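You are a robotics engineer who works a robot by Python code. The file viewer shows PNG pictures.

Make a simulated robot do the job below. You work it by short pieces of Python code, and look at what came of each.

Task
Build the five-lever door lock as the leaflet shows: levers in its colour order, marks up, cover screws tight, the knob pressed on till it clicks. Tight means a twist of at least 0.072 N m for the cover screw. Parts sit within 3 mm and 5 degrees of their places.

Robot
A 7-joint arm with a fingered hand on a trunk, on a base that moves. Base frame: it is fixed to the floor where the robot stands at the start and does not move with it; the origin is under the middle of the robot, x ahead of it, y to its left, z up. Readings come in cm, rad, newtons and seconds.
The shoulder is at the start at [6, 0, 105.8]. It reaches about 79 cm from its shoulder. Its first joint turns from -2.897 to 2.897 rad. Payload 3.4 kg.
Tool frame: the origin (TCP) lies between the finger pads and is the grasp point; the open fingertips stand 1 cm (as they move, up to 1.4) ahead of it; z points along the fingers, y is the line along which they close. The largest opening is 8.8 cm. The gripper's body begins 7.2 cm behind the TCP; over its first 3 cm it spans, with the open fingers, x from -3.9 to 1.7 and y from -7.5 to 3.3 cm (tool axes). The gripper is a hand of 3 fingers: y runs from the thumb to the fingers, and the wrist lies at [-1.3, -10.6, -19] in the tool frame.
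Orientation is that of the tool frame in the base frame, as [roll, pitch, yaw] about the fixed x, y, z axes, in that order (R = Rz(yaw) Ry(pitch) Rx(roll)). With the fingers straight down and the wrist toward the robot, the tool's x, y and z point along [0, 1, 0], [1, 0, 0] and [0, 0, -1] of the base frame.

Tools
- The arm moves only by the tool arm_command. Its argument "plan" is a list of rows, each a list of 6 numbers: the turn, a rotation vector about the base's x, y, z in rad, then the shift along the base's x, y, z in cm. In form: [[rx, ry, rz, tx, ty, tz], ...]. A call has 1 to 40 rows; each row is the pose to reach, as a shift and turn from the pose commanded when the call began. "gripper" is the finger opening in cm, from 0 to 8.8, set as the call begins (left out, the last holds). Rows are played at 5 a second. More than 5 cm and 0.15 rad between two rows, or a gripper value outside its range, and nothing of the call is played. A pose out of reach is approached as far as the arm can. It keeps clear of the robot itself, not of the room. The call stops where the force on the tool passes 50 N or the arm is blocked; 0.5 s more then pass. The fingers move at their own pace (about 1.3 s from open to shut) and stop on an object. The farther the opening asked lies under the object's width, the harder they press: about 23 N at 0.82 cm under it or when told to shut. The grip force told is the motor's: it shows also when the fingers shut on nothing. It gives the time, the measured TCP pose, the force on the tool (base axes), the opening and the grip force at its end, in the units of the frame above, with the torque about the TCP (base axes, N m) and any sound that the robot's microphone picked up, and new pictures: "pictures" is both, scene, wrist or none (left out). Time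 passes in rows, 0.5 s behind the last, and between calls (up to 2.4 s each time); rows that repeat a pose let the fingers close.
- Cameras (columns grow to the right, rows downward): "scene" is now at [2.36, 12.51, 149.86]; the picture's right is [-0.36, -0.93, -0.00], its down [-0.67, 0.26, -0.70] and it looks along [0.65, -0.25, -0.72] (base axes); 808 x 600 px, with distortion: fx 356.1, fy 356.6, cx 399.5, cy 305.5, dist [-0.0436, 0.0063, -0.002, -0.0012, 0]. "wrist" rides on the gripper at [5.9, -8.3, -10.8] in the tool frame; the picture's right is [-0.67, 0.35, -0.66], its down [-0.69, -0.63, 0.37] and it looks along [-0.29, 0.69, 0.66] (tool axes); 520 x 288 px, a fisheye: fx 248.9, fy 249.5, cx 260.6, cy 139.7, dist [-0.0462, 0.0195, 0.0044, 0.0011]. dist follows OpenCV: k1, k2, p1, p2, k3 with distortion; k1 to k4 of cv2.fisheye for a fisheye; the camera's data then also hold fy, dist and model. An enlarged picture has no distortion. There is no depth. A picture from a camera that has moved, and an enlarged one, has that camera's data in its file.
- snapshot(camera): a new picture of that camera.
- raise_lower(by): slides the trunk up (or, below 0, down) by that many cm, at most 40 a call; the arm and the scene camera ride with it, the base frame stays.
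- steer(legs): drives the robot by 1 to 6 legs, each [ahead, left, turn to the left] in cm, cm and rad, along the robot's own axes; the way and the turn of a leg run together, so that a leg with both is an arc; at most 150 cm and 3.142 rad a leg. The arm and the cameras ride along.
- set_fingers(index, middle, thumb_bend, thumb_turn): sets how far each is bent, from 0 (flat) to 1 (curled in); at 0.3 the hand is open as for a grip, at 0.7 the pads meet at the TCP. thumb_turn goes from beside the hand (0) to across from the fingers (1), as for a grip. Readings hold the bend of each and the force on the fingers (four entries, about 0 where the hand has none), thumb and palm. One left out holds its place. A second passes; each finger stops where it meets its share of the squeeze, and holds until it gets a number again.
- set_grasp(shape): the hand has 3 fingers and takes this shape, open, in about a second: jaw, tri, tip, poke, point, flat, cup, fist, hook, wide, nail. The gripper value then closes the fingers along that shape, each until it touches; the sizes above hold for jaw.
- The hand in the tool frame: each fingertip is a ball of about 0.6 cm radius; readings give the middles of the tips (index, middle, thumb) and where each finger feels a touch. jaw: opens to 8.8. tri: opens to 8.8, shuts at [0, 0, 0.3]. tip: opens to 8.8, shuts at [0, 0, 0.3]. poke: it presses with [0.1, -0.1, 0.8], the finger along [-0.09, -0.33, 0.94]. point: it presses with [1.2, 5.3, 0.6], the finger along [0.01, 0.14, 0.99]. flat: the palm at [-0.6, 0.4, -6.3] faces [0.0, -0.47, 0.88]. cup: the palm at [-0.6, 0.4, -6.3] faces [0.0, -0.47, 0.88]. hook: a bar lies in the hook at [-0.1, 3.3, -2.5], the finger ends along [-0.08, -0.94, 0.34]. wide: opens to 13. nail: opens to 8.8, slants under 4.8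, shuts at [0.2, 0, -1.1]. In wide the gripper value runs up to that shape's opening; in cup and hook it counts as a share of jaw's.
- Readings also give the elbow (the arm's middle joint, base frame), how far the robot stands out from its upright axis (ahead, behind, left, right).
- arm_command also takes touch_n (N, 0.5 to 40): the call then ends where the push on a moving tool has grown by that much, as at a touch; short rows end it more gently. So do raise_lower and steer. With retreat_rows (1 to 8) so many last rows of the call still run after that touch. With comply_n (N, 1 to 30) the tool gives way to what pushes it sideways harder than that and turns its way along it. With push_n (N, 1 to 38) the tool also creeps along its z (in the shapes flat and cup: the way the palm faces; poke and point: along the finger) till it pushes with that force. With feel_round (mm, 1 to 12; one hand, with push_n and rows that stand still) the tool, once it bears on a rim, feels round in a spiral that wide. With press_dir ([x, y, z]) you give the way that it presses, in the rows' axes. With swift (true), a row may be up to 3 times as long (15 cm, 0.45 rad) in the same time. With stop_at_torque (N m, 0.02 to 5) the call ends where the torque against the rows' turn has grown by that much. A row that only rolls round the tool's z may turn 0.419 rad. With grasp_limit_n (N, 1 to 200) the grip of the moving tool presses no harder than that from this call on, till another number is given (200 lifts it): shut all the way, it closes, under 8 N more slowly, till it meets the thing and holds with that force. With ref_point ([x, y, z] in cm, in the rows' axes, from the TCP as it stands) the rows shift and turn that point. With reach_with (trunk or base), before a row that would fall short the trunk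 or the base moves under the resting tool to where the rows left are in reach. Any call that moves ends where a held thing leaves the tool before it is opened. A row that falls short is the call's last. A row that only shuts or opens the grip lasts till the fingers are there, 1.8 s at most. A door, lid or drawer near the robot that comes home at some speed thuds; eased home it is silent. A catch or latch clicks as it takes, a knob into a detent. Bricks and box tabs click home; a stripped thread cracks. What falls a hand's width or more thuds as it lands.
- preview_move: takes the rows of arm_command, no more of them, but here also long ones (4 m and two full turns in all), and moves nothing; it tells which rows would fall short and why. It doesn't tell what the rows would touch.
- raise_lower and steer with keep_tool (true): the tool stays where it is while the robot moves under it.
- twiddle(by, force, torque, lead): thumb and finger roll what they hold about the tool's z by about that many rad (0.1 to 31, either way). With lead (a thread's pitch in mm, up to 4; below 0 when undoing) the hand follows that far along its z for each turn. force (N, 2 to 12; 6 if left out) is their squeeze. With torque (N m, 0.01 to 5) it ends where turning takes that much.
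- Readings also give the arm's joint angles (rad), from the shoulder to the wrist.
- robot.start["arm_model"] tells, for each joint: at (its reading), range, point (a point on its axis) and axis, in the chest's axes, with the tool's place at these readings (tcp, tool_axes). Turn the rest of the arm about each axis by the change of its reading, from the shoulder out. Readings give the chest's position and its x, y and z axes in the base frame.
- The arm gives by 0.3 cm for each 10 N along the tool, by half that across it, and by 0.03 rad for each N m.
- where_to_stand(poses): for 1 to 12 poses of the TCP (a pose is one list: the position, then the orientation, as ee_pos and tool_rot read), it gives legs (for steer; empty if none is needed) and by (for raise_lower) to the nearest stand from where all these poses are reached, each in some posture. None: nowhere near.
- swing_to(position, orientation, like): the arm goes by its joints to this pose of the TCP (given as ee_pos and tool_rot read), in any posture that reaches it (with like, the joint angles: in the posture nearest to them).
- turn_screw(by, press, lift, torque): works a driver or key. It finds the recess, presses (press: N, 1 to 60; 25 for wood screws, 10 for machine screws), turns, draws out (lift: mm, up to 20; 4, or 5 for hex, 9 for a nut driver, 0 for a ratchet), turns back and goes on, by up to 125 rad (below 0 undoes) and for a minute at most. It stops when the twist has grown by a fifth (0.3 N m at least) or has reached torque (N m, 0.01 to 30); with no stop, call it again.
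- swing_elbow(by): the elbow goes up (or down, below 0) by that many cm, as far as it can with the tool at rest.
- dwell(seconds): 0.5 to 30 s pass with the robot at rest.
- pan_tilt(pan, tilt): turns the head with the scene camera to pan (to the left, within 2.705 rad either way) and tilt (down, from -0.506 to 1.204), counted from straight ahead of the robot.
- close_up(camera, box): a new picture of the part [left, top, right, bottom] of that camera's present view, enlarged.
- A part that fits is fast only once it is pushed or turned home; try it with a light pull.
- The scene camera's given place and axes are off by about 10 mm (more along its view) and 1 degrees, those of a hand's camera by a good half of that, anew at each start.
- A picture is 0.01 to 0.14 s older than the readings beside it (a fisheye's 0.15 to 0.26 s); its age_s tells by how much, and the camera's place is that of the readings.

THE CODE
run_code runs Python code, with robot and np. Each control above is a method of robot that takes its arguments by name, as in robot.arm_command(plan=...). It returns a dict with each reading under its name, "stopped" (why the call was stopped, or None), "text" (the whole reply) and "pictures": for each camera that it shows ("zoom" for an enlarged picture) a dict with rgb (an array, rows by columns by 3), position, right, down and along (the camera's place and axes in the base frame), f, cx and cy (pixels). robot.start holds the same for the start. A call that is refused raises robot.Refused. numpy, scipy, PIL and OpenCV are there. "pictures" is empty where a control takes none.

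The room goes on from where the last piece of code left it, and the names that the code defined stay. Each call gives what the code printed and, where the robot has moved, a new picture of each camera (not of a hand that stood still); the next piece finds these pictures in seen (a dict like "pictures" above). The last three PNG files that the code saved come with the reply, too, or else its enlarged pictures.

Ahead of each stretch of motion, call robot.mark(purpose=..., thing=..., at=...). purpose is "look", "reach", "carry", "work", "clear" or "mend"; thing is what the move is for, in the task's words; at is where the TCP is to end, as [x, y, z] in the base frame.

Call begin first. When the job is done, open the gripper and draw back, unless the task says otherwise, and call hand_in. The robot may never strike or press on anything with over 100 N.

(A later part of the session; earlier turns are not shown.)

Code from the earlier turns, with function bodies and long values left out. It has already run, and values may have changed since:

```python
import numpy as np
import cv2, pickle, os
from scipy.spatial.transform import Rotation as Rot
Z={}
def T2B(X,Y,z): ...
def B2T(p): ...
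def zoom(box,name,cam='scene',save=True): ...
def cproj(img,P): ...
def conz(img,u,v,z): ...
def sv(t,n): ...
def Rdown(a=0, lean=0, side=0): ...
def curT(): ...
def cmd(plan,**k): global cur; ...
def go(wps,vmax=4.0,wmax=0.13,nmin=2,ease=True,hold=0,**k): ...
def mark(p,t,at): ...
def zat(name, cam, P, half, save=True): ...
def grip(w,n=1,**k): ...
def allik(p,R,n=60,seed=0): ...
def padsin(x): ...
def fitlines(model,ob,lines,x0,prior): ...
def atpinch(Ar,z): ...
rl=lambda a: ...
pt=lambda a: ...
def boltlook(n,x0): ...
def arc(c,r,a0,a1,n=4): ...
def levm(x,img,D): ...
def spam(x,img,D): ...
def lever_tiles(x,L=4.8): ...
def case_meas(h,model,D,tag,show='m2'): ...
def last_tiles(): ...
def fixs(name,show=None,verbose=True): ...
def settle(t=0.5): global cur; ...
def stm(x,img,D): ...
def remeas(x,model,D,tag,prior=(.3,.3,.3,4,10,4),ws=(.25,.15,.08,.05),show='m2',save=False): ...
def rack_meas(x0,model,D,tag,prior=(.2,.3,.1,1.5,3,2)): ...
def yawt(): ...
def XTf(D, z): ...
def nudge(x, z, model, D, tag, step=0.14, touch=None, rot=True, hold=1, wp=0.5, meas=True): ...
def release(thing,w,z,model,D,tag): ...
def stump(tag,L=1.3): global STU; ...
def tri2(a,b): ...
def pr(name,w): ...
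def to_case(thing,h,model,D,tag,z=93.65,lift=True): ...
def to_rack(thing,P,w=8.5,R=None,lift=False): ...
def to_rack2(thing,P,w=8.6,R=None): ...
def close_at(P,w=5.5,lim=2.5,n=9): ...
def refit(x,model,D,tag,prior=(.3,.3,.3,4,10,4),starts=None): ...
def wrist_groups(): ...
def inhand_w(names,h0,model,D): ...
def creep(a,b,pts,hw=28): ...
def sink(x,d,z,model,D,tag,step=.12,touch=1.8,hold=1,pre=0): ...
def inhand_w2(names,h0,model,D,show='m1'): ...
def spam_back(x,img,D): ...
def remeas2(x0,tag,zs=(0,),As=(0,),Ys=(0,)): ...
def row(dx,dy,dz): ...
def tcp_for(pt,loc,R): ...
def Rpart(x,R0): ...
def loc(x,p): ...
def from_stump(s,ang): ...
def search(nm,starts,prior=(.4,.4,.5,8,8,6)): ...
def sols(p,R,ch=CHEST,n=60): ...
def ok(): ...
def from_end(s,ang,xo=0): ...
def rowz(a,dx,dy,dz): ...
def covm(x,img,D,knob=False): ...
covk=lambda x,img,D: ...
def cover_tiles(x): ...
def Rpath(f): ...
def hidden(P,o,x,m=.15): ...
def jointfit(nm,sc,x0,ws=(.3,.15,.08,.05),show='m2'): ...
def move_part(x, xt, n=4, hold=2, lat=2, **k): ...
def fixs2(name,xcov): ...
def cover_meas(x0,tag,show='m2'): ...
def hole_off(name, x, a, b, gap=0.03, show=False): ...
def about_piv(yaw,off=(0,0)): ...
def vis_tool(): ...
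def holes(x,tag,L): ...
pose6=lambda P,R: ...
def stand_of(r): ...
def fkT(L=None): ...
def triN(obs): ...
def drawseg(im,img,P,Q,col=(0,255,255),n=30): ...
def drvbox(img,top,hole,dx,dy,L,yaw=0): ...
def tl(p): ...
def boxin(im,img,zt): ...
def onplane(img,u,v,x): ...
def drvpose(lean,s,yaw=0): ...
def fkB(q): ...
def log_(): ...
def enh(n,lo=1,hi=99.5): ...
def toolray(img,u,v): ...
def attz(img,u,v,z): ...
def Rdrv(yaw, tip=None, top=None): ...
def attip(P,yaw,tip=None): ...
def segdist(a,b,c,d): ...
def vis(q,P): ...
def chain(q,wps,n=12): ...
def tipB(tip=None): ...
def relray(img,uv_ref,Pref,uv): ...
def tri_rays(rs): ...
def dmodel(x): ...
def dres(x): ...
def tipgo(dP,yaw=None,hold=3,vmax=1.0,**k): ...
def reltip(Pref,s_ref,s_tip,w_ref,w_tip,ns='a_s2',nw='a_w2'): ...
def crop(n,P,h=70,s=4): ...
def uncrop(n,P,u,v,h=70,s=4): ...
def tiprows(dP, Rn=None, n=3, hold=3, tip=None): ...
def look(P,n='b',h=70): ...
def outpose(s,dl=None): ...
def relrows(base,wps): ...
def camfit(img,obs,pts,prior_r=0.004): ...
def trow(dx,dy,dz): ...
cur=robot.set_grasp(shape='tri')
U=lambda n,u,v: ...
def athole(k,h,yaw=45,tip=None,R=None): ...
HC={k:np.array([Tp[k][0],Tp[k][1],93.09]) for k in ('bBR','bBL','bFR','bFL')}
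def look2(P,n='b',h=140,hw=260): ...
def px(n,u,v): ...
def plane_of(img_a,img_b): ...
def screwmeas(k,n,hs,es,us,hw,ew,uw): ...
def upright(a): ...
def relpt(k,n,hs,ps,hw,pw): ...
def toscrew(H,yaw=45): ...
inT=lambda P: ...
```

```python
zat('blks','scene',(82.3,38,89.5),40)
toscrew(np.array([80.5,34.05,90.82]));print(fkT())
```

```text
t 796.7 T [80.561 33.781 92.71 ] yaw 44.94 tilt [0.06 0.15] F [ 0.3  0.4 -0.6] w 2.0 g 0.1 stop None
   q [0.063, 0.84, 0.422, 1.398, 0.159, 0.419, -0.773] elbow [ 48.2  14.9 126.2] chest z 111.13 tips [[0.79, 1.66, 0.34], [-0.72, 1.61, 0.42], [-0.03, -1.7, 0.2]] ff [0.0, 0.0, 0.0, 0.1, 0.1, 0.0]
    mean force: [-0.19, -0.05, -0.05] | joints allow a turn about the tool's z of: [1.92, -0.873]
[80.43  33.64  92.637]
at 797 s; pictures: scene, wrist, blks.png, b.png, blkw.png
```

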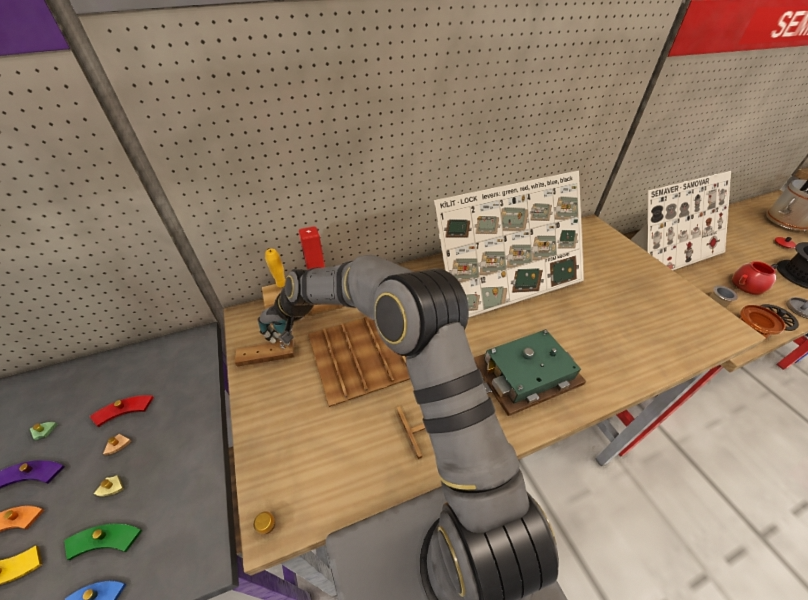

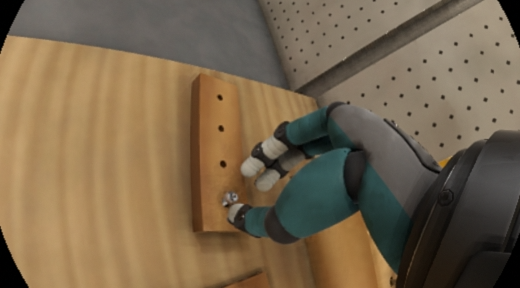

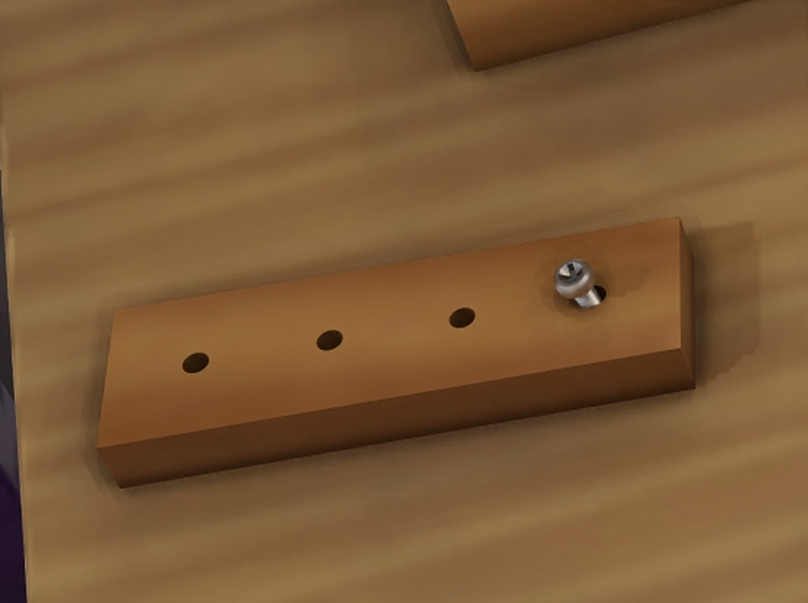

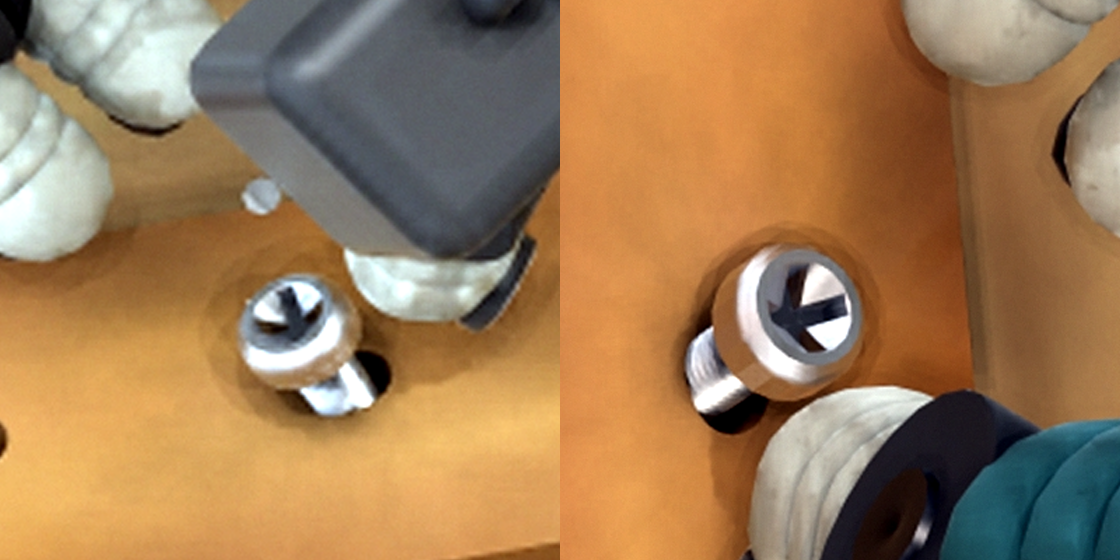

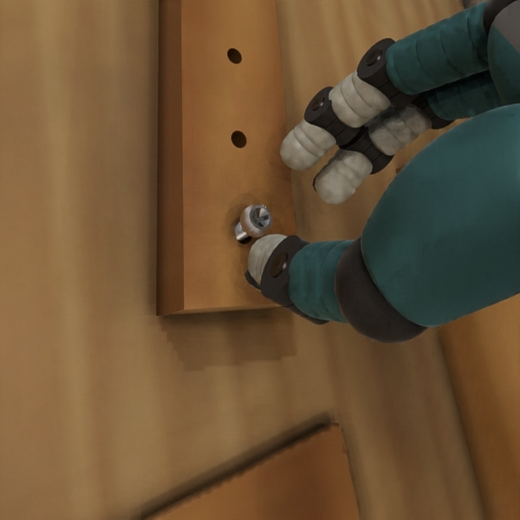

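```python
S_={'NRt':((681,348),89.5),'FRt':((680,216),89.5),'NRb':((695,388),87.92),'o2':((329.5,340),89.5),'o3':((462,317.5),89.5),'h4':((569.5,270.5),90.80)}
W_={'NRt':(185,310),'NRb':(156,315),'o2':(234.5,56),'o3':(239,139),'h4':(261.5,217)}
BP={k:B2T(conz('blks',*uv,z)) for k,(uv,z) in S_.items()}
x,tcpv,Rv,mx,sd=camfit('blkw',W_,BP);inT=lambda P:((T2B(*P)-T2B(*tcpv))@Rv).round(2)
O4=BP['o3']+(BP['o3']-BP['o2'])
print(x.round(3),tcpv,curT(),mx,sd.round(3),'head',inT(BP['h4']),'hole',inT(O4))
print([attz(*px('b',809,307),z).round(2) for z in (1.6,1.7,1.8)])
```

```text
[-0.    -0.    -0.001  0.026  0.157 -0.069] [80.555 33.924 92.644] [80.561 33.781 92.71 ] 0.9892922661637549 [0.004 0.004 0.003 0.071 0.072 0.082] head [0.18 0.07 1.84] hole [-0.15  0.02  3.14]
[array([ 0.32, -0.13,  1.6 ]), array([ 0.28, -0.07,  1.7 ]), array([ 0.23, -0.01,  1.8 ])]
at 797 s; pictures: none, as the robot has not moved
```

```python
cmd([trow(0.13*s,-0.12*s,z) for s,z in ((.6,0.65),(1,1.35),(1,1.88),(1,1.88))]);ok()
grip(0.2,n=2,grasp_limit_n=2)
look2(np.array([*O4[:2],90.5]),'b1',h=140,hw=200)
ff=cur['finger forces'];assert ff[0]>0.4 and ff[1]>0.4 and ff[4]>0.4
mark('carry','cover screw',HC['bFR']+[0,0,3])
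cmd([row(0,0,z) for z in (0.3,0.8,1.4,2.1,2.9,3.2)]);ok()
look2(tipB(np.array([0,0.1,1.2])),h=160,hw=260)
```

```text
t 797.8 T [80.242 33.827 90.83 ] yaw 44.94 tilt [0.06 0.15] F [ 0.3 -0.9 -0.5] w 2.0 g 0.0 stop None
   q [0.07, 0.876, 0.429, 1.408, 0.155, 0.375, -0.792] elbow [ 49.   14.5 125.5] chest z 111.13 tips [[0.79, 1.66, 0.34], [-0.72, 1.61, 0.42], [-0.03, -1.7, 0.2]] ff [0.0, 0.0, 0.0, 0.0, 0.1, 0.1]
    joints allow a turn about the tool's z of: [2.094, -0.873]
t 799.2 T [80.222 33.822 90.82 ] yaw 44.94 tilt [0.06 0.15] F [-0.8 -0.4  0. ] w 0.31 g 1.8 stop None
   q [0.07, 0.876, 0.429, 1.41, 0.155, 0.375, -0.792] elbow [ 49.   14.5 125.5] chest z 111.13 tips [[0.68, 0.75, 0.3], [-0.67, 0.65, 0.24], [-0.03, -0.76, 0.18]] ff [0.8, 1.2, 0.0, 0.0, 1.6, 0.0]
    mean force: [-0.15, 0.03, 0.13] | touch: [[0.43, 0.38, 0.33], [-0.47, 0.34, 0.22], [-0.1, -0.28, 0.19]] | joints allow a turn about the tool's z of: [2.094, -0.873]
t 801.1 T [80.451 34.063 94.   ] yaw 44.94 tilt [0.06 0.15] F [-0.6 -0.8  0. ] w 0.14 g 0.8 stop None
   q [0.061, 0.808, 0.422, 1.403, 0.157, 0.44, -0.757] elbow [ 48.1  14.7 126.8] chest z 111.13 tips [[0.68, 0.54, 0.44], [-0.62, 0.61, 0.34], [-0.03, -0.76, 0.18]] ff [0.8, 0.6, 0.0, 0.0, 1.0, 0.0]
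    touch: [[0.4, 0.23, 0.2], [-0.36, 0.43, 0.23], [-0.1, -0.27, 0.12]] | joints allow a turn about the tool's z of: [2.094, -0.873]
at 801 s; pictures: scene, wrist, b1.png, b.png
```

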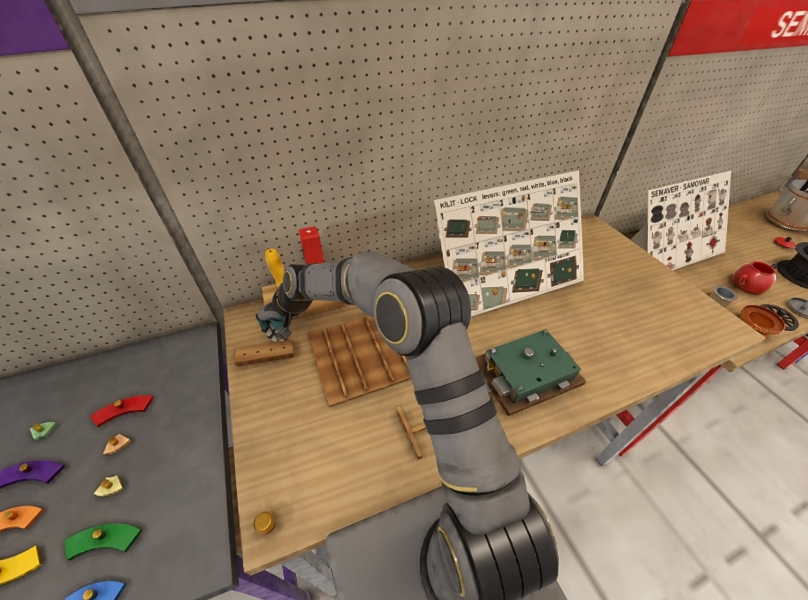

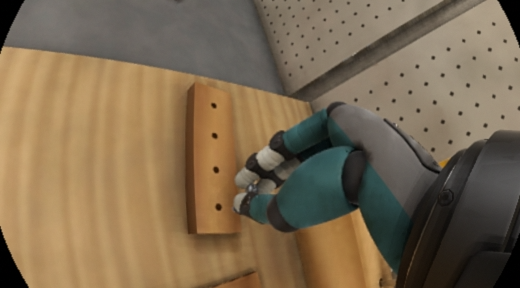

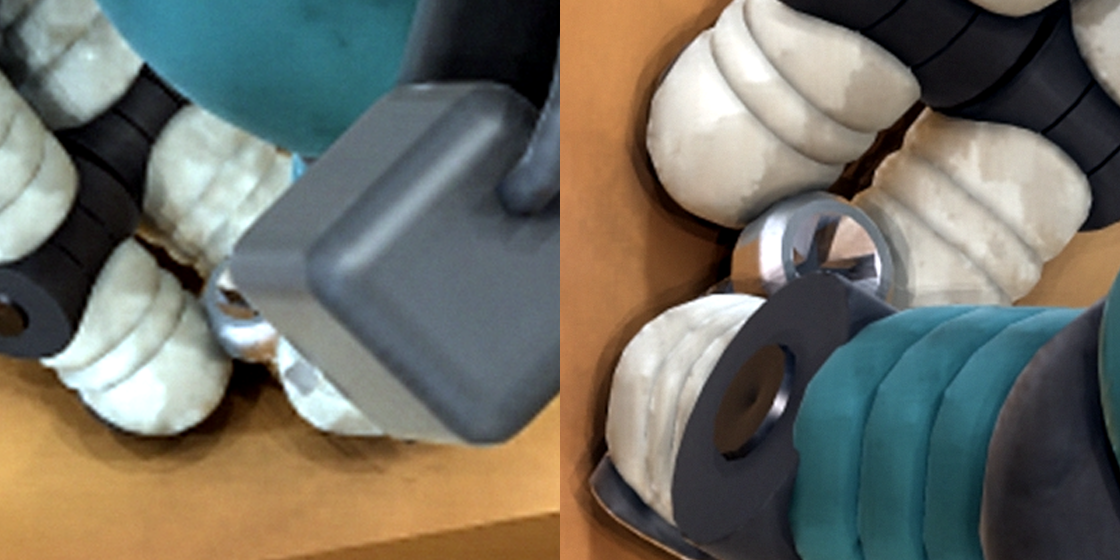

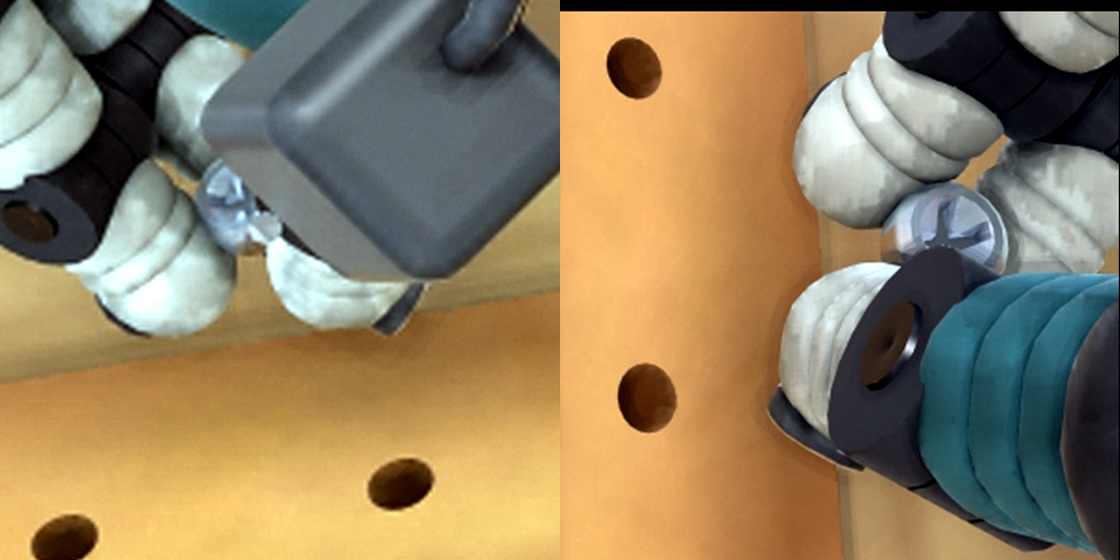

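```python
settle(0.8);look2(tipB(np.array([0,0.1,1.2])),h=160,hw=260)
```

```text
t 801.9 T [80.425 34.046 94.01 ] yaw 44.94 tilt [0.06 0.15] F [ 0.7 -0.5  0.1] w 0.1 g 0.1 stop None
   q [0.063, 0.806, 0.424, 1.405, 0.157, 0.44, -0.757] elbow [ 48.   14.5 126.9] chest z 111.13 tips [[0.68, 0.54, 0.44], [-0.62, 0.61, 0.34], [-0.05, -0.91, 0.27]] ff [0.5, 0.6, 0.0, 0.0, 0.8, 0.0]
    mean force: [0.11, 0.06, 0.19] | touch: [[0.45, 0.31, 0.28], [-0.26, 0.27, 0.22], [0.02, -0.27, 0.21]]
at 802 s; pictures: scene, wrist, b.png
```

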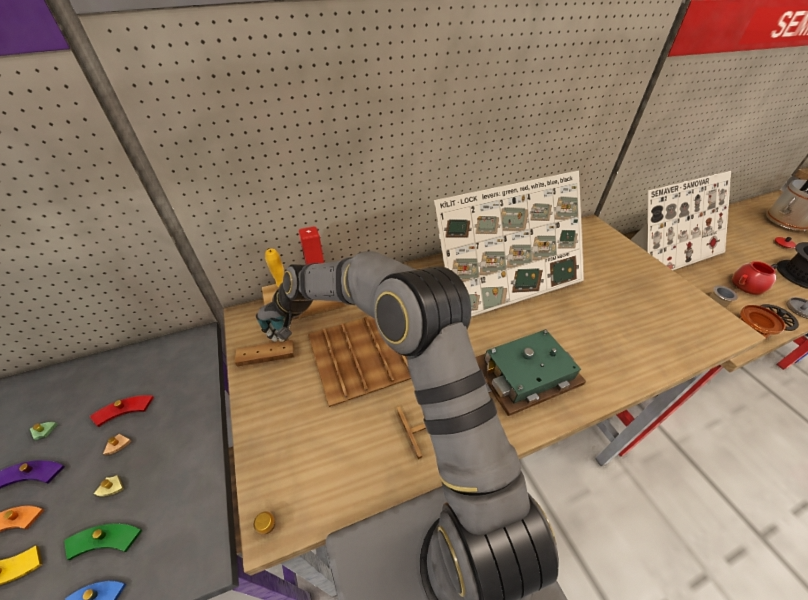

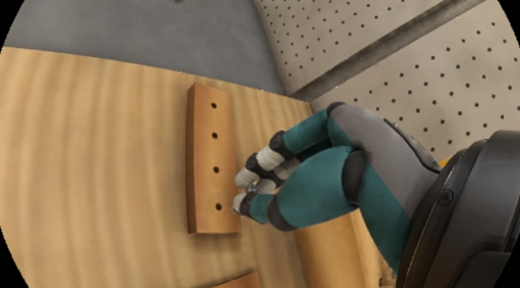

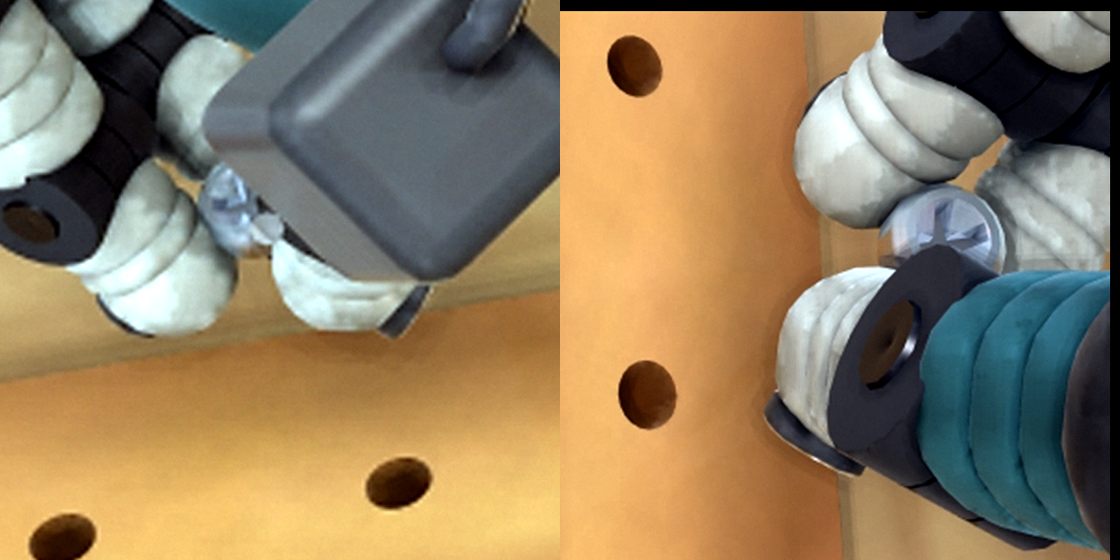

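```python
at=np.array([-0.6*np.sin(np.radians(17)),0.8*np.sin(np.radians(17)),np.cos(np.radians(17))]);STIP=np.array([0.05,0.12,-0.15])+2.8*at
def Rfor(at,yaw,f=1.0):
    v=np.cross(at,[0,0,1.]);return Rdown(yaw)@Rot.from_rotvec(f*v/np.linalg.norm(v)*np.arccos(at[2])).as_matrix()
Rq=Rfor(at,45);print(B2T(Rq@at))
wp=[((76.5,27,97),Rfor(at,45,0.2)),((61,0,99),Rfor(at,45,0.7)),((50.3,-19.5,98.3),Rq),athole('bFR',0.8,R=Rq)]
pr('c',wp)
go(wp,vmax=4.0,hold=4);ok();settle(0.5)
look2(HC['bFR']+[0,0,1.6],h=190);print(fkT())
```

```text
[ 0.  0. -1.]
c every row is in reach
t 807.7 T [ 49.314 -22.933  96.47 ] yaw 44.02 tilt [-16.63  -2.44] F [-0.5  0.6 -0.3] w 0.07 g 0.6 stop None
   q [1.297, 0.791, 0.281, 1.244, 0.148, 1.405, -1.85] elbow [ 33.3  -5.4 127.1] chest z 111.04 tips [[0.72, 0.56, 0.24], [-0.62, 0.61, 0.34], [0.01, -0.77, 0.27]] ff [0.4, 0.8, 0.0, 0.1, 0.4, 0.0]
    mean force: [-0.03, -0.15, -0.1] | touch: [[0.41, 0.34, 0.13], [-0.46, 0.36, 0.17], [-0.01, -0.25, 0.01]] | joints allow a turn about the tool's z of: [4.363, -0.873]
t 808.2 T [ 49.31  -22.872  96.6  ] yaw 44.02 tilt [-16.63  -2.44] F [-0.7  0.   0.4] w 0.07 g 0.5 stop None
   q [1.295, 0.792, 0.281, 1.243, 0.148, 1.403, -1.848] elbow [ 33.4  -5.  127.1] chest z 111.04 tips [[0.72, 0.56, 0.24], [-0.62, 0.61, 0.34], [0.01, -0.77, 0.27]] ff [0.4, 0.8, 0.1, 0.0, 0.5, 0.0]
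    mean force: [0.16, -0.39, 0.16] | touch: [[0.37, 0.3, 0.15], [-0.41, 0.36, 0.16], [0.01, -0.32, 0.12]]
[ 49.258 -23.038  96.62 ]
at 808 s; pictures: scene, wrist, b.png
```

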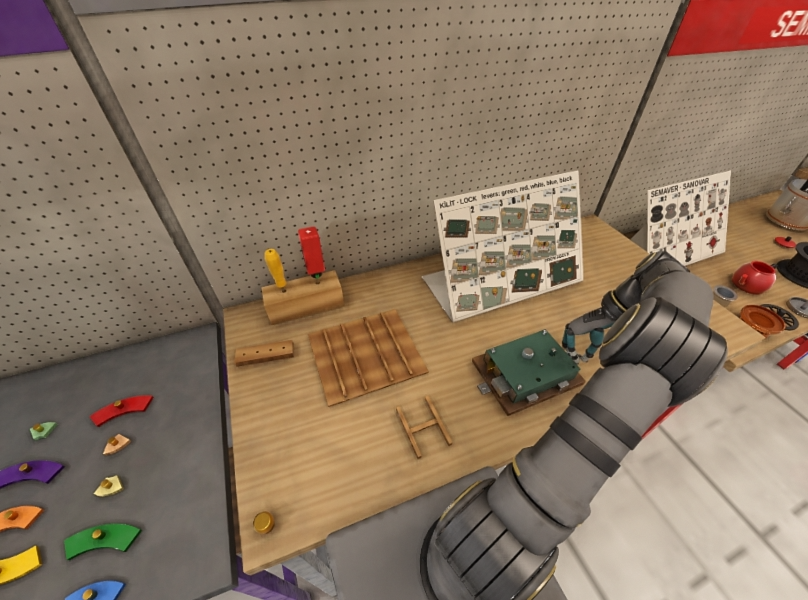

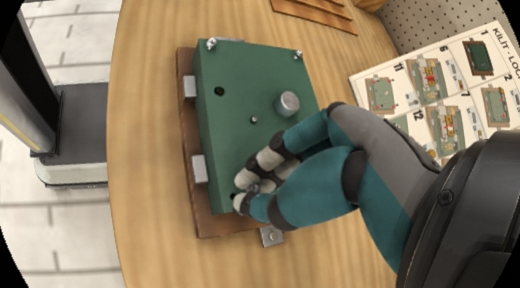

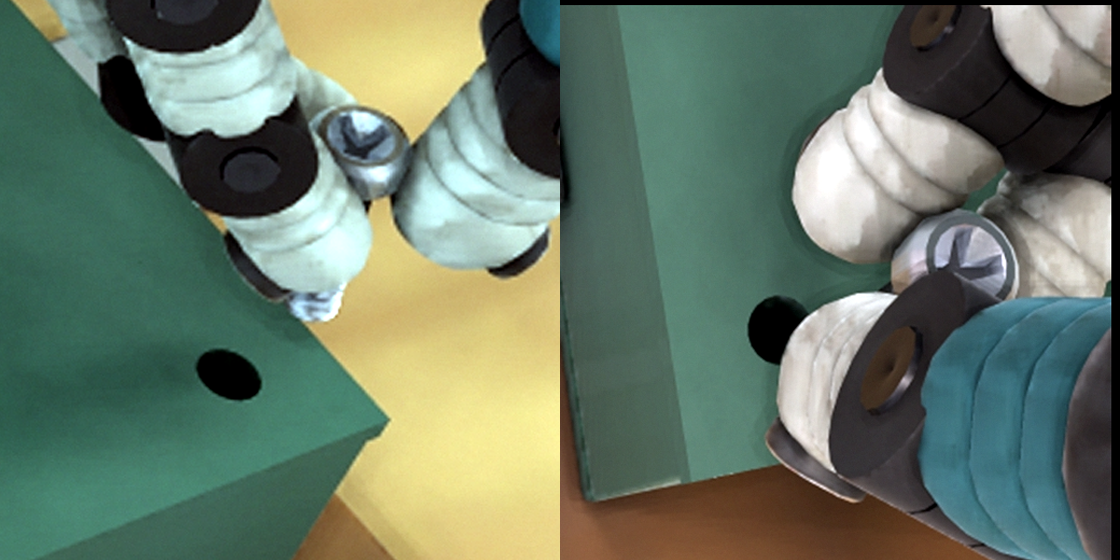

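```python
def endfromlen(k,n,hs,hw,ts,tw,es,L=2.8,fw=None):
    hd,e,tl_=relpt(k,n,hs,ts,hw,tw);o,d,_=relray(n+'_s',px(n,*hs)[1:],HC[k],px(n,*es)[1:]);Hh=T2B(*(HC[k]+hd));s0=(Hh-o)@d;pp=np.linalg.norm(o+d*s0-Hh)
    print('head',hd,e,tl_,'perp',pp.round(2));out=[]
    for L_ in (L-0.08,L,L+0.08):
        E=B2T(o+d*(s0+np.sqrt(max(0,L_**2-pp**2))));a=(E-HC[k]-hd)/L_;out.append((E,a));print('  L',round(L_,2),'end',(E-HC[k]).round(2),'axis',np.degrees(a[:2]).round(1))
    if fw:
        ow,dw,_=relray(n+'_w',px(n,*hw)[1:],HC[k],px(n,*tw)[1:]);nw=plane_of(px(n,*tw),px(n,*fw));s=((ow-o)@nw)/(d@nw);E=B2T(o+d*s);print('  by wrist direction',(E-HC[k]).round(2),np.linalg.norm(E-HC[k]-hd).round(2))
    return hd,out[1]
hd,(Pe,ae)=endfromlen('bFR','b',(229,374),(779,329),(361,135),(971,256),(315,303),fw=(957,264))
print(relpt('bFR','b',(229,374),(352,148),(779,329),(957,264)))
```

```text
head [0.11  0.007 3.8  ] [0.004, 0.004] [-0.05  0.13 -0.34] perp 1.65
  L 2.72 end [-0.12 -0.44  1.13] axis [-4.9 -9.5]
  L 2.8 end [-0.09 -0.5   1.05] axis [ -4.1 -10.4]
  L 2.88 end [-0.06 -0.56  0.98] axis [ -3.4 -11.3]
  by wrist direction [-0.21 -0.27  1.34] 2.49
(array([ 0.118, -0.011,  3.555]), [0.008, 0.008], array([-0.11,  0.18, -0.1 ]))
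at 808 s; pictures: none, as the robot has not moved
```

```python
zat('tmp_s','scene',HC['bFL']+[0,0,1.5],14,save=False)
E=HC['bFL']+[-0.08,0.196,0.463];a=np.array([np.radians(-1.1),np.radians(-1.7),-1]);s=280/190
for L in (2.7,2.75,2.8,2.85,2.9): print(L,((cproj('tmp_s',T2B(*(E-a*L)))-cproj('tmp_s',T2B(*E)))*s).round(1),'seen',(66,-177))
```

```text
2.7 [[  59.9 -160.6]] seen (66, -177)
2.75 [[  61.  -163.7]] seen (66, -177)
2.8 [[  62.1 -166.7]] seen (66, -177)
2.85 [[  63.3 -169.8]] seen (66, -177)
2.9 [[  64.4 -172.8]] seen (66, -177)
at 808 s; pictures: 2725_zoom.png
```

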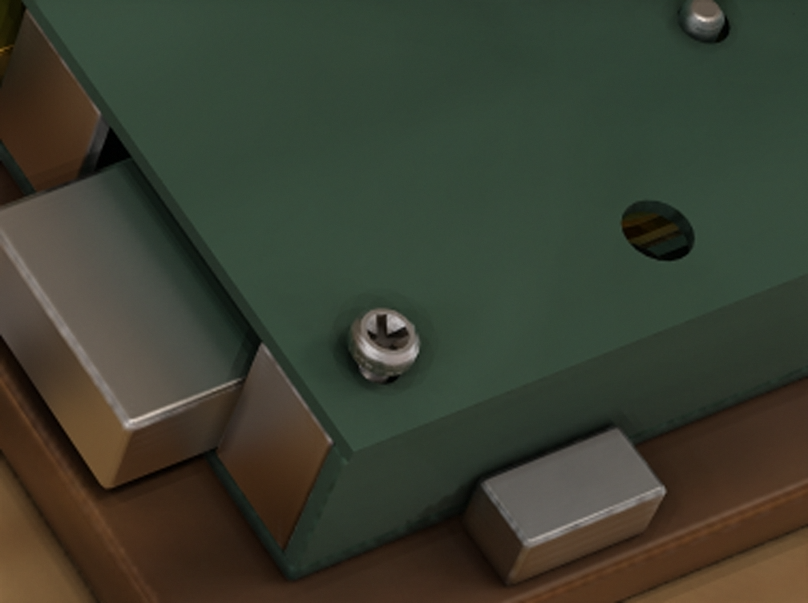

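```python
def overlay_screw(k,n,hs,hw,hd,a,L=2.93,out='ov',zoomf=1.0):
    ims=[]
    a=np.array(a,float);a/=np.linalg.norm(a);e1=np.cross(a,[1,0,0.]);e1/=np.linalg.norm(e1);e2=np.cross(a,e1)
    for nm,h in ((n+'_s',hs),(n+'_w',hw)):
        M=Z[nm]['M'];im=cv2.warpAffine(enh(nm),M,(560,560),flags=cv2.INTER_CUBIC);sh=relray(nm,px(n,*h)[1:],HC[k],px(n,*h)[1:])[2]
        t=np.linspace(0,2*np.pi,36)
        for r_,s in ((0.34,0),(0.44,0.15),(0.44,0.5),(0.25,1.0),(0.25,1.4),(0.25,L)):
            P=HC[k]+hd+a*s+r_*(np.outer(np.cos(t),e1)+np.outer(np.sin(t),e2));uv=cproj(nm,np.array([T2B(*p)-sh for p in P]))@M[:,:2].T+M[:,2]
            for u in uv: cv2.circle(im,(int(u[0]),int(u[1])),1,(255,0,0) if r_>.3 else (255,255,0),-1)
        ims.append(im)
    sv(np.hstack(ims),out)
hd,(Pe,ae)=endfromlen('bFR','b',(229,374),(779,329),(361,135),(971,256),(315,303),L=2.93)
overlay_screw('bFR','b',(229,374),(779,329),hd,ae)
zoom([236,176,266,206],'hdw','wrist');sv(enh('hdw'),'hdw')
```

```text
head [0.11  0.007 3.8  ] [0.004, 0.004] [-0.05  0.13 -0.34] perp 1.65
  L 2.85 end [-0.07 -0.54  1.01] axis [ -3.7 -11. ]
  L 2.93 end [-0.04 -0.6   0.94] axis [ -3.  -11.8]
  L 3.01 end [-0.01 -0.66  0.87] axis [ -2.3 -12.6]
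at 808 s; pictures: ov.png, hdw.png
```

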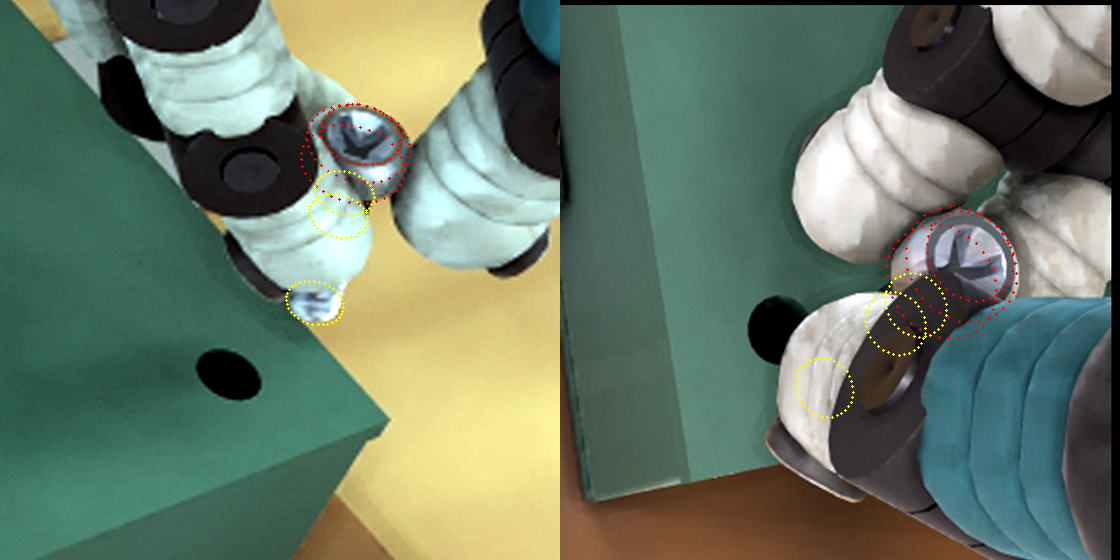

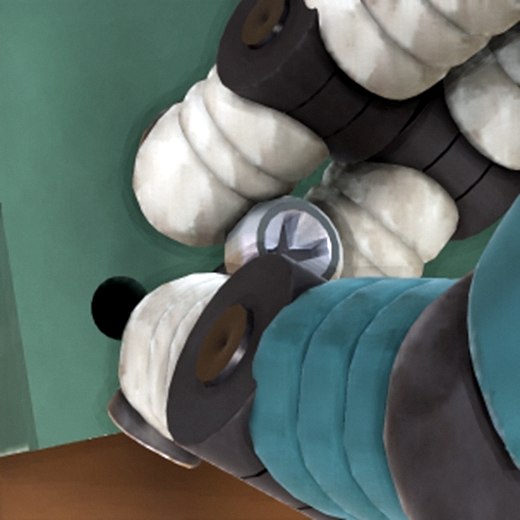

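```python
ae=np.array([np.radians(-3.4),np.radians(-11.2),-1]);ae[2]=-np.sqrt(1-ae[0]**2-ae[1]**2)
Rn=upright(ae);cmd(tiprows((-0.1,0.0,-0.45),Rn,n=4,hold=4,tip=np.array([-0.05,0.13,-0.34])));ok();settle(0.5)
look2(HC['bFR']+[0,0,1.6],h=190)
```

```text
t 809.9 T [ 49.022 -22.788  96.1  ] yaw 46.54 tilt [-13.62   8.37] F [ 0.8  0.6 -0.6] w 0.07 g 0.2 stop None
   q [1.33, 0.969, 0.305, 1.023, 0.215, 1.621, -1.866] elbow [ 33.3  -7.7 123. ] chest z 111.04 tips [[0.72, 0.56, 0.24], [-0.62, 0.61, 0.34], [0.01, -0.77, 0.27]] ff [0.4, 0.6, 0.0, 0.0, 0.6, 0.0]
    mean force: [-0.1, -0.12, 0.21] | touch: [[0.34, 0.28, 0.1], [-0.42, 0.45, 0.25], [0.0, -0.33, 0.03]] | joints allow a turn about the tool's z of: [4.189, -0.349]
t 810.4 T [ 49.022 -22.788  96.11 ] yaw 46.54 tilt [-13.62   8.37] F [-0.   0.2 -0.3] w 0.07 g 0.7 stop None
   q [1.328, 0.969, 0.305, 1.023, 0.215, 1.621, -1.864] elbow [ 33.3  -7.7 123. ] chest z 111.04 tips [[0.72, 0.56, 0.24], [-0.62, 0.61, 0.34], [0.01, -0.77, 0.27]] ff [0.5, 0.5, 0.0, 0.0, 0.6, 0.0]
    mean force: [0.22, -0.03, -0.36] | touch: [[0.36, 0.32, 0.1], [-0.42, 0.36, 0.21], [0.01, -0.32, 0.07]]
at 810 s; pictures: scene, wrist, b.png
```

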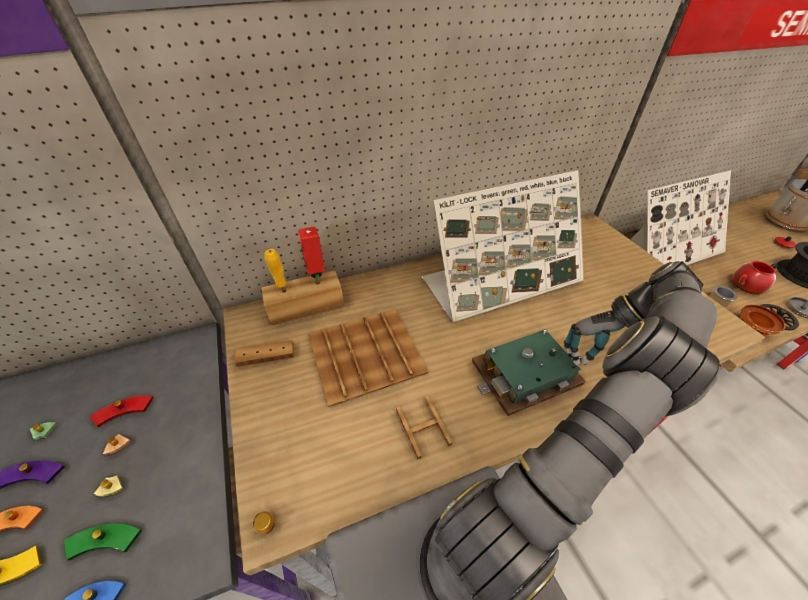

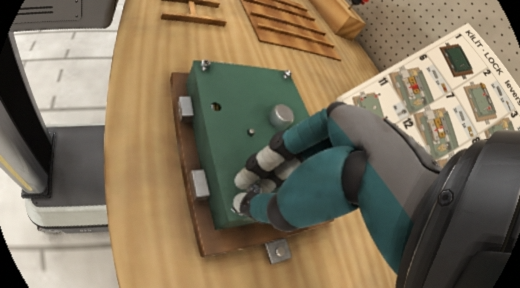

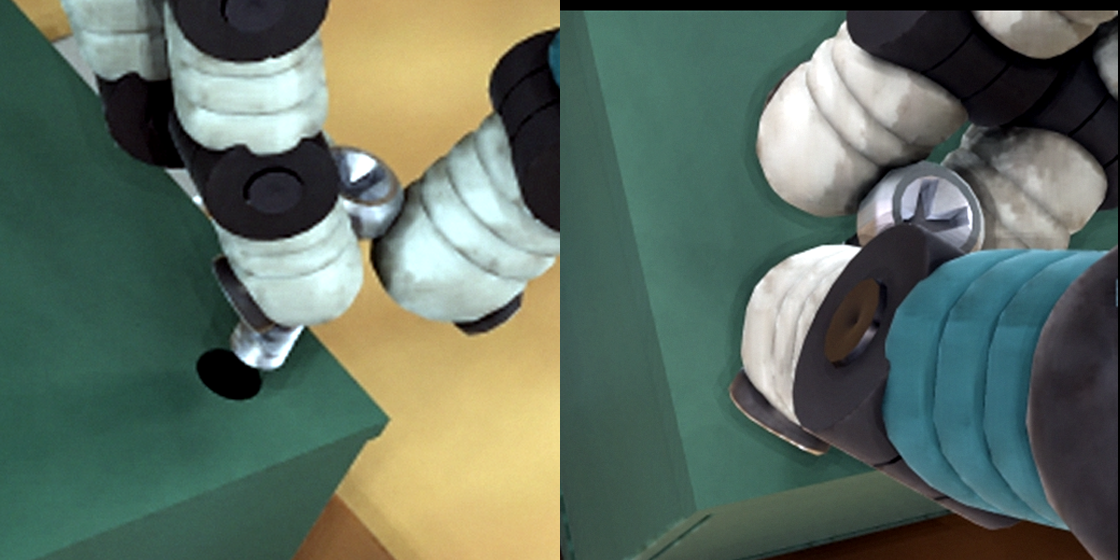

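```python
o,d,sh=relray('b_s',px('b',229,374)[1:],HC['bFR'],px('b',388,418)[1:]);K=B2T(o+d*(93.09-o[2])/d[2]);print('corner',K)
shw=relray('b_w',px('b',695,512)[1:],K,px('b',695,512)[1:])[2];print(B2T(shw))
Mw=Z['b_w']['M'];hw=(cproj('b_w',T2B(*HC['bFR'])-shw)@Mw[:,:2].T+Mw[:,2])[0]+[560,0];print(hw)
hd,(Pe,ae)=endfromlen('bFR','b',(229,374),tuple(hw),(357,173),(936,208),(258,347),L=2.9)
overlay_screw('bFR','b',(229,374),tuple(hw),hd,ae,L=2.9)
```

```text
corner [ 48.413 -23.702  93.09 ]
[-0.025  0.136  0.013]
[774.027 359.131]
head [-0.063  0.043  3.439] [0.007, 0.007] [-0.08  0.26 -0.45] perp 1.89
  L 2.82 end [-0.11  0.02  0.62] axis [-1.  -0.6]
  L 2.9 end [-0.08 -0.05  0.54] axis [-0.3 -1.8]
  L 2.98 end [-0.05 -0.11  0.46] axis [ 0.3 -3. ]
at 810 s; pictures: ov.png
```

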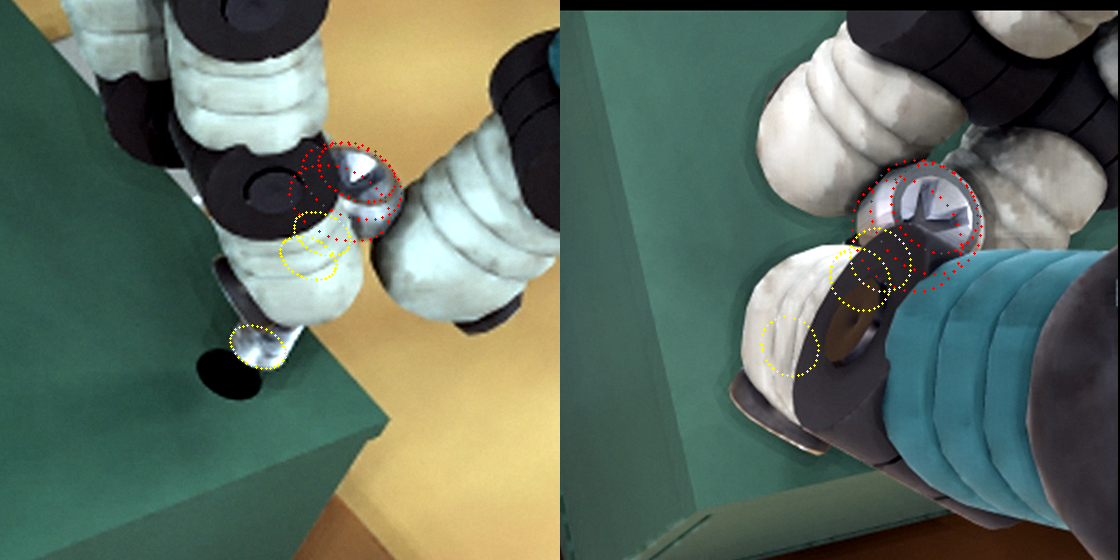

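```python
cmd([row(0.04,0.02,-0.15),row(0.07,0.04,-0.35),row(0.07,0.04,-0.5),row(0.07,0.04,-0.5),row(0.07,0.04,-0.5)]);ok()
look2(HC['bFR']+[0,0,1.6],h=190);print(fkT())
```

```text
t 811.6 T [ 49.155 -22.786  95.67 ] yaw 46.54 tilt [-13.62   8.37] F [-0.2  0.4 -0.4] w 0.07 g 0.4 stop None
   q [1.326, 0.979, 0.304, 1.023, 0.215, 1.613, -1.868] elbow [ 33.4  -7.9 122.9] chest z 111.04 tips [[0.72, 0.56, 0.24], [-0.62, 0.61, 0.34], [0.01, -0.77, 0.27]] ff [0.5, 0.6, 0.0, 0.1, 0.5, 0.0]
    mean force: [0.25, 0.53, -0.58] | touch: [[0.38, 0.3, 0.12], [-0.44, 0.4, 0.2], [-0.05, -0.32, 0.07]] | joints allow a turn about the tool's z of: [4.189, -0.349]
[ 49.244 -22.84   95.595]
at 812 s; pictures: scene, wrist, b.png
```

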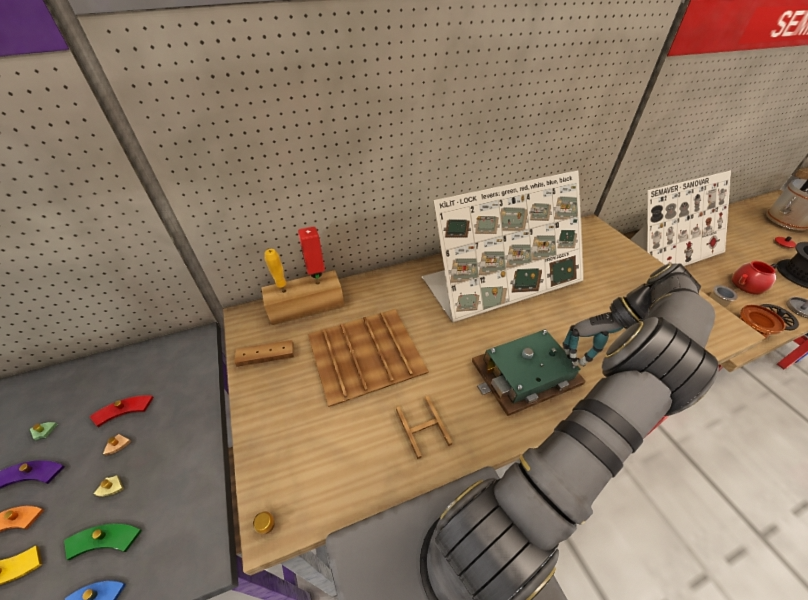

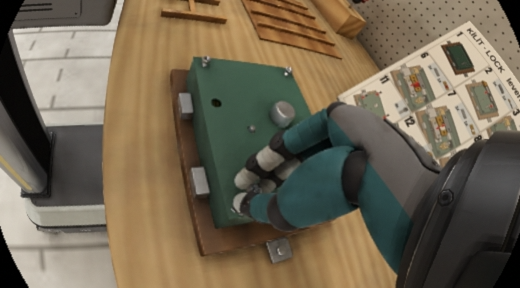

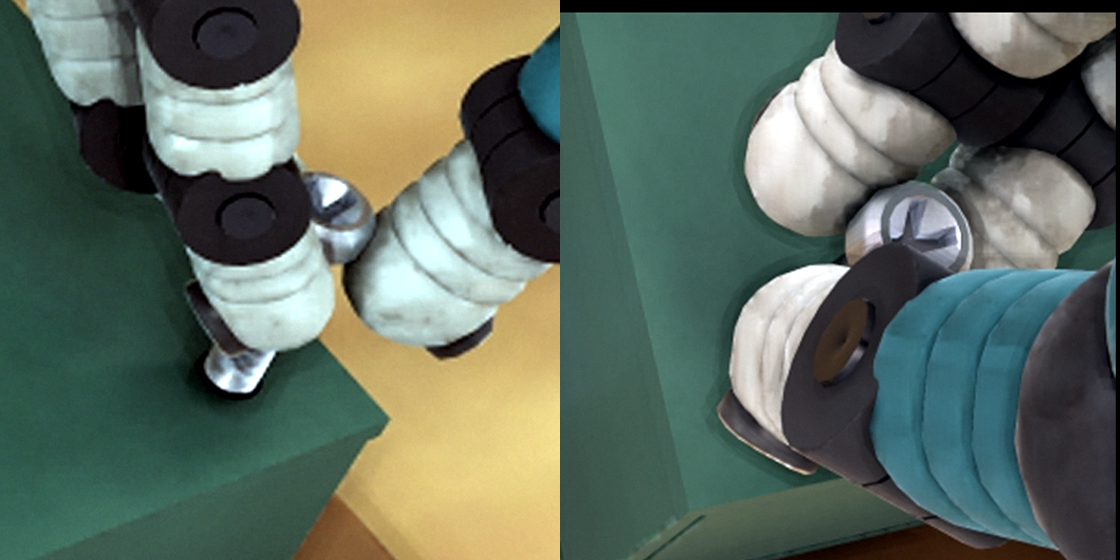

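```python
cmd([row(0,0,z) for z in (-0.15,-0.35,-0.55,-0.55)]);ok()
look2(HC['bFR']+[0,0,1.2],h=190);print(fkT())
```

```text
t 812.5 T [ 49.26  -22.668  95.09 ] yaw 46.54 tilt [-13.62   8.37] F [-0.   1.   0.2] w 0.06 g 0.6 stop None
   q [1.326, 0.986, 0.302, 1.028, 0.213, 1.6, -1.873] elbow [ 33.6  -7.8 122.5] chest z 111.04 tips [[0.72, 0.56, 0.24], [-0.62, 0.61, 0.34], [0.01, -0.77, 0.27]] ff [0.2, 0.5, 0.0, 0.0, 0.1, 0.1]
    touch: [-, [-0.32, 0.25, 0.52], -] | joints allow a turn about the tool's z of: [4.189, -0.349]
[ 49.214 -22.866  95.042]
at 813 s; pictures: scene, wrist, b.png
```

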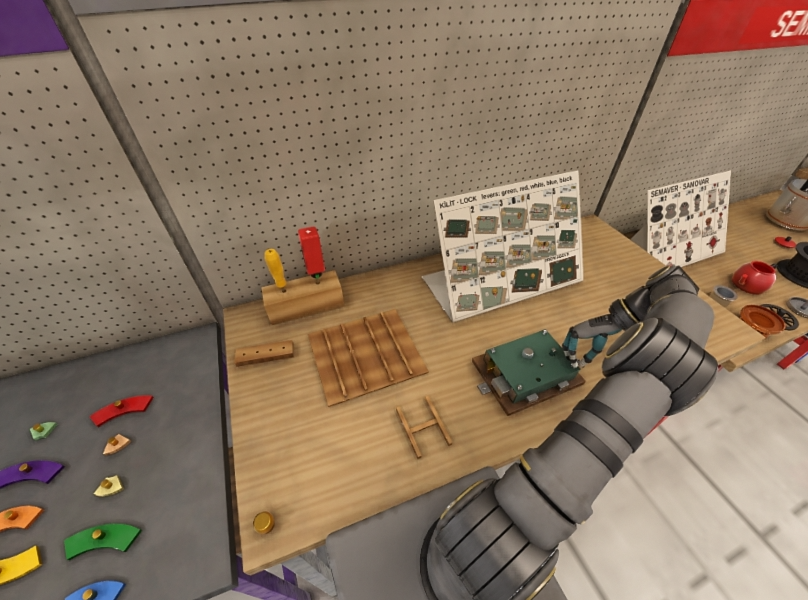

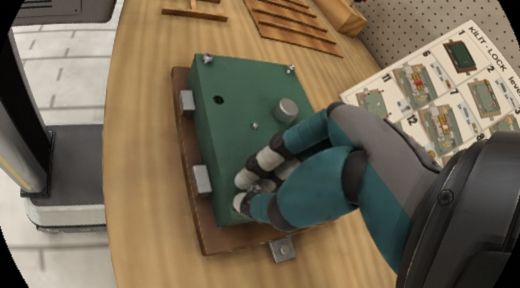

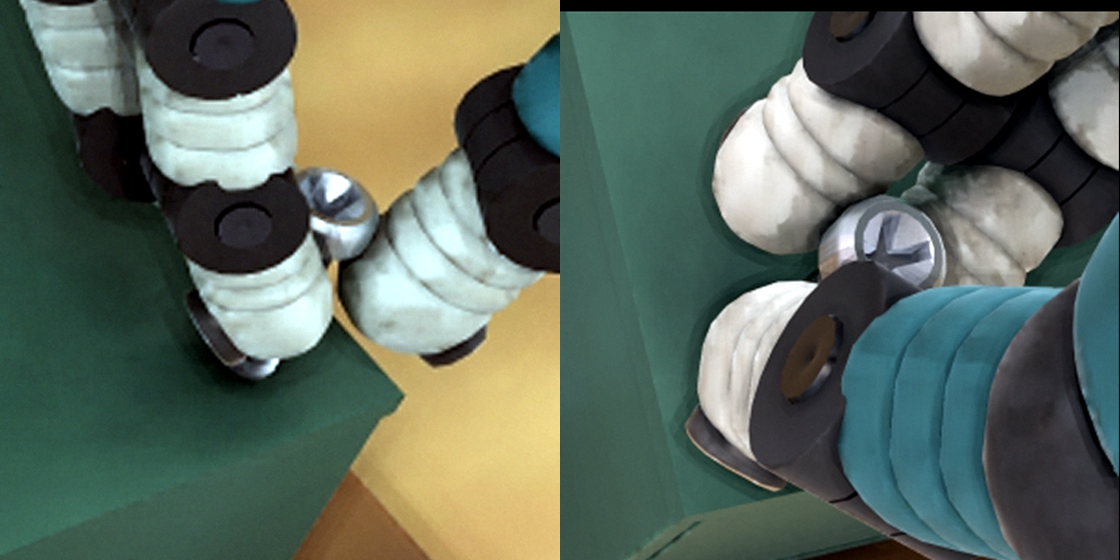

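```python
Ms=Z['b_s']['M'];shs=relray('b_s',px('b',403,397)[1:],K,px('b',403,397)[1:])[2];hs=(cproj('b_s',T2B(*HC['bFR'])-shs)@Ms[:,:2].T+Ms[:,2])[0]
shw=relray('b_w',px('b',683,519)[1:],K,px('b',683,519)[1:])[2];Mw=Z['b_w']['M'];hw=(cproj('b_w',T2B(*HC['bFR'])-shw)@Mw[:,:2].T+Mw[:,2])[0]+[560,0];print(hs,hw,B2T(shs),B2T(shw))
hd,e,tl_=relpt('bFR','b',tuple(hs),(331,194),tuple(hw),(897,241));print(hd,e,tl_)
im=cv2.warpAffine(Z['b_s']['rgb'],Ms,(560,560),flags=cv2.INTER_CUBIC);im=(255*(im/255.)**0.55).astype(np.uint8)
big=cv2.resize(im[300:410,190:300],None,fx=6,fy=6,interpolation=cv2.INTER_CUBIC)
t=np.linspace(0,2*np.pi,60)
for r_,col in ((0.29,(255,255,0)),):
    uv=cproj('b_s',np.array([T2B(*(HC['bFR']+[r_*np.cos(a),r_*np.sin(a),0]))-shs for a in t]))@Ms[:,:2].T+Ms[:,2]
    for u in uv: cv2.circle(big,(int((u[0]-190+.5)*6),int((u[1]-300+.5)*6)),1,col,-1)
for dv,col in (((0.2,0,0),(255,0,0)),((0,0.2,0),(0,0,255))):
    uv=cproj('b_s',np.array([T2B(*HC['bFR'])-shs,T2B(*(HC['bFR']+dv))-shs]))@Ms[:,:2].T+Ms[:,2];cv2.line(big,*[(int((u[0]-190+.5)*6),int((u[1]-300+.5)*6)) for u in uv],col,2)
sv(big,'big')
```

```text
[243.998 352.975] [763.772 360.884] [ 0.05   0.039 -0.012] [0.168 0.188 0.103]
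[0.04  0.042 2.581] [0.023, 0.023] [ 0.05 -0.08 -0.46]
at 813 s; pictures: big.png
```

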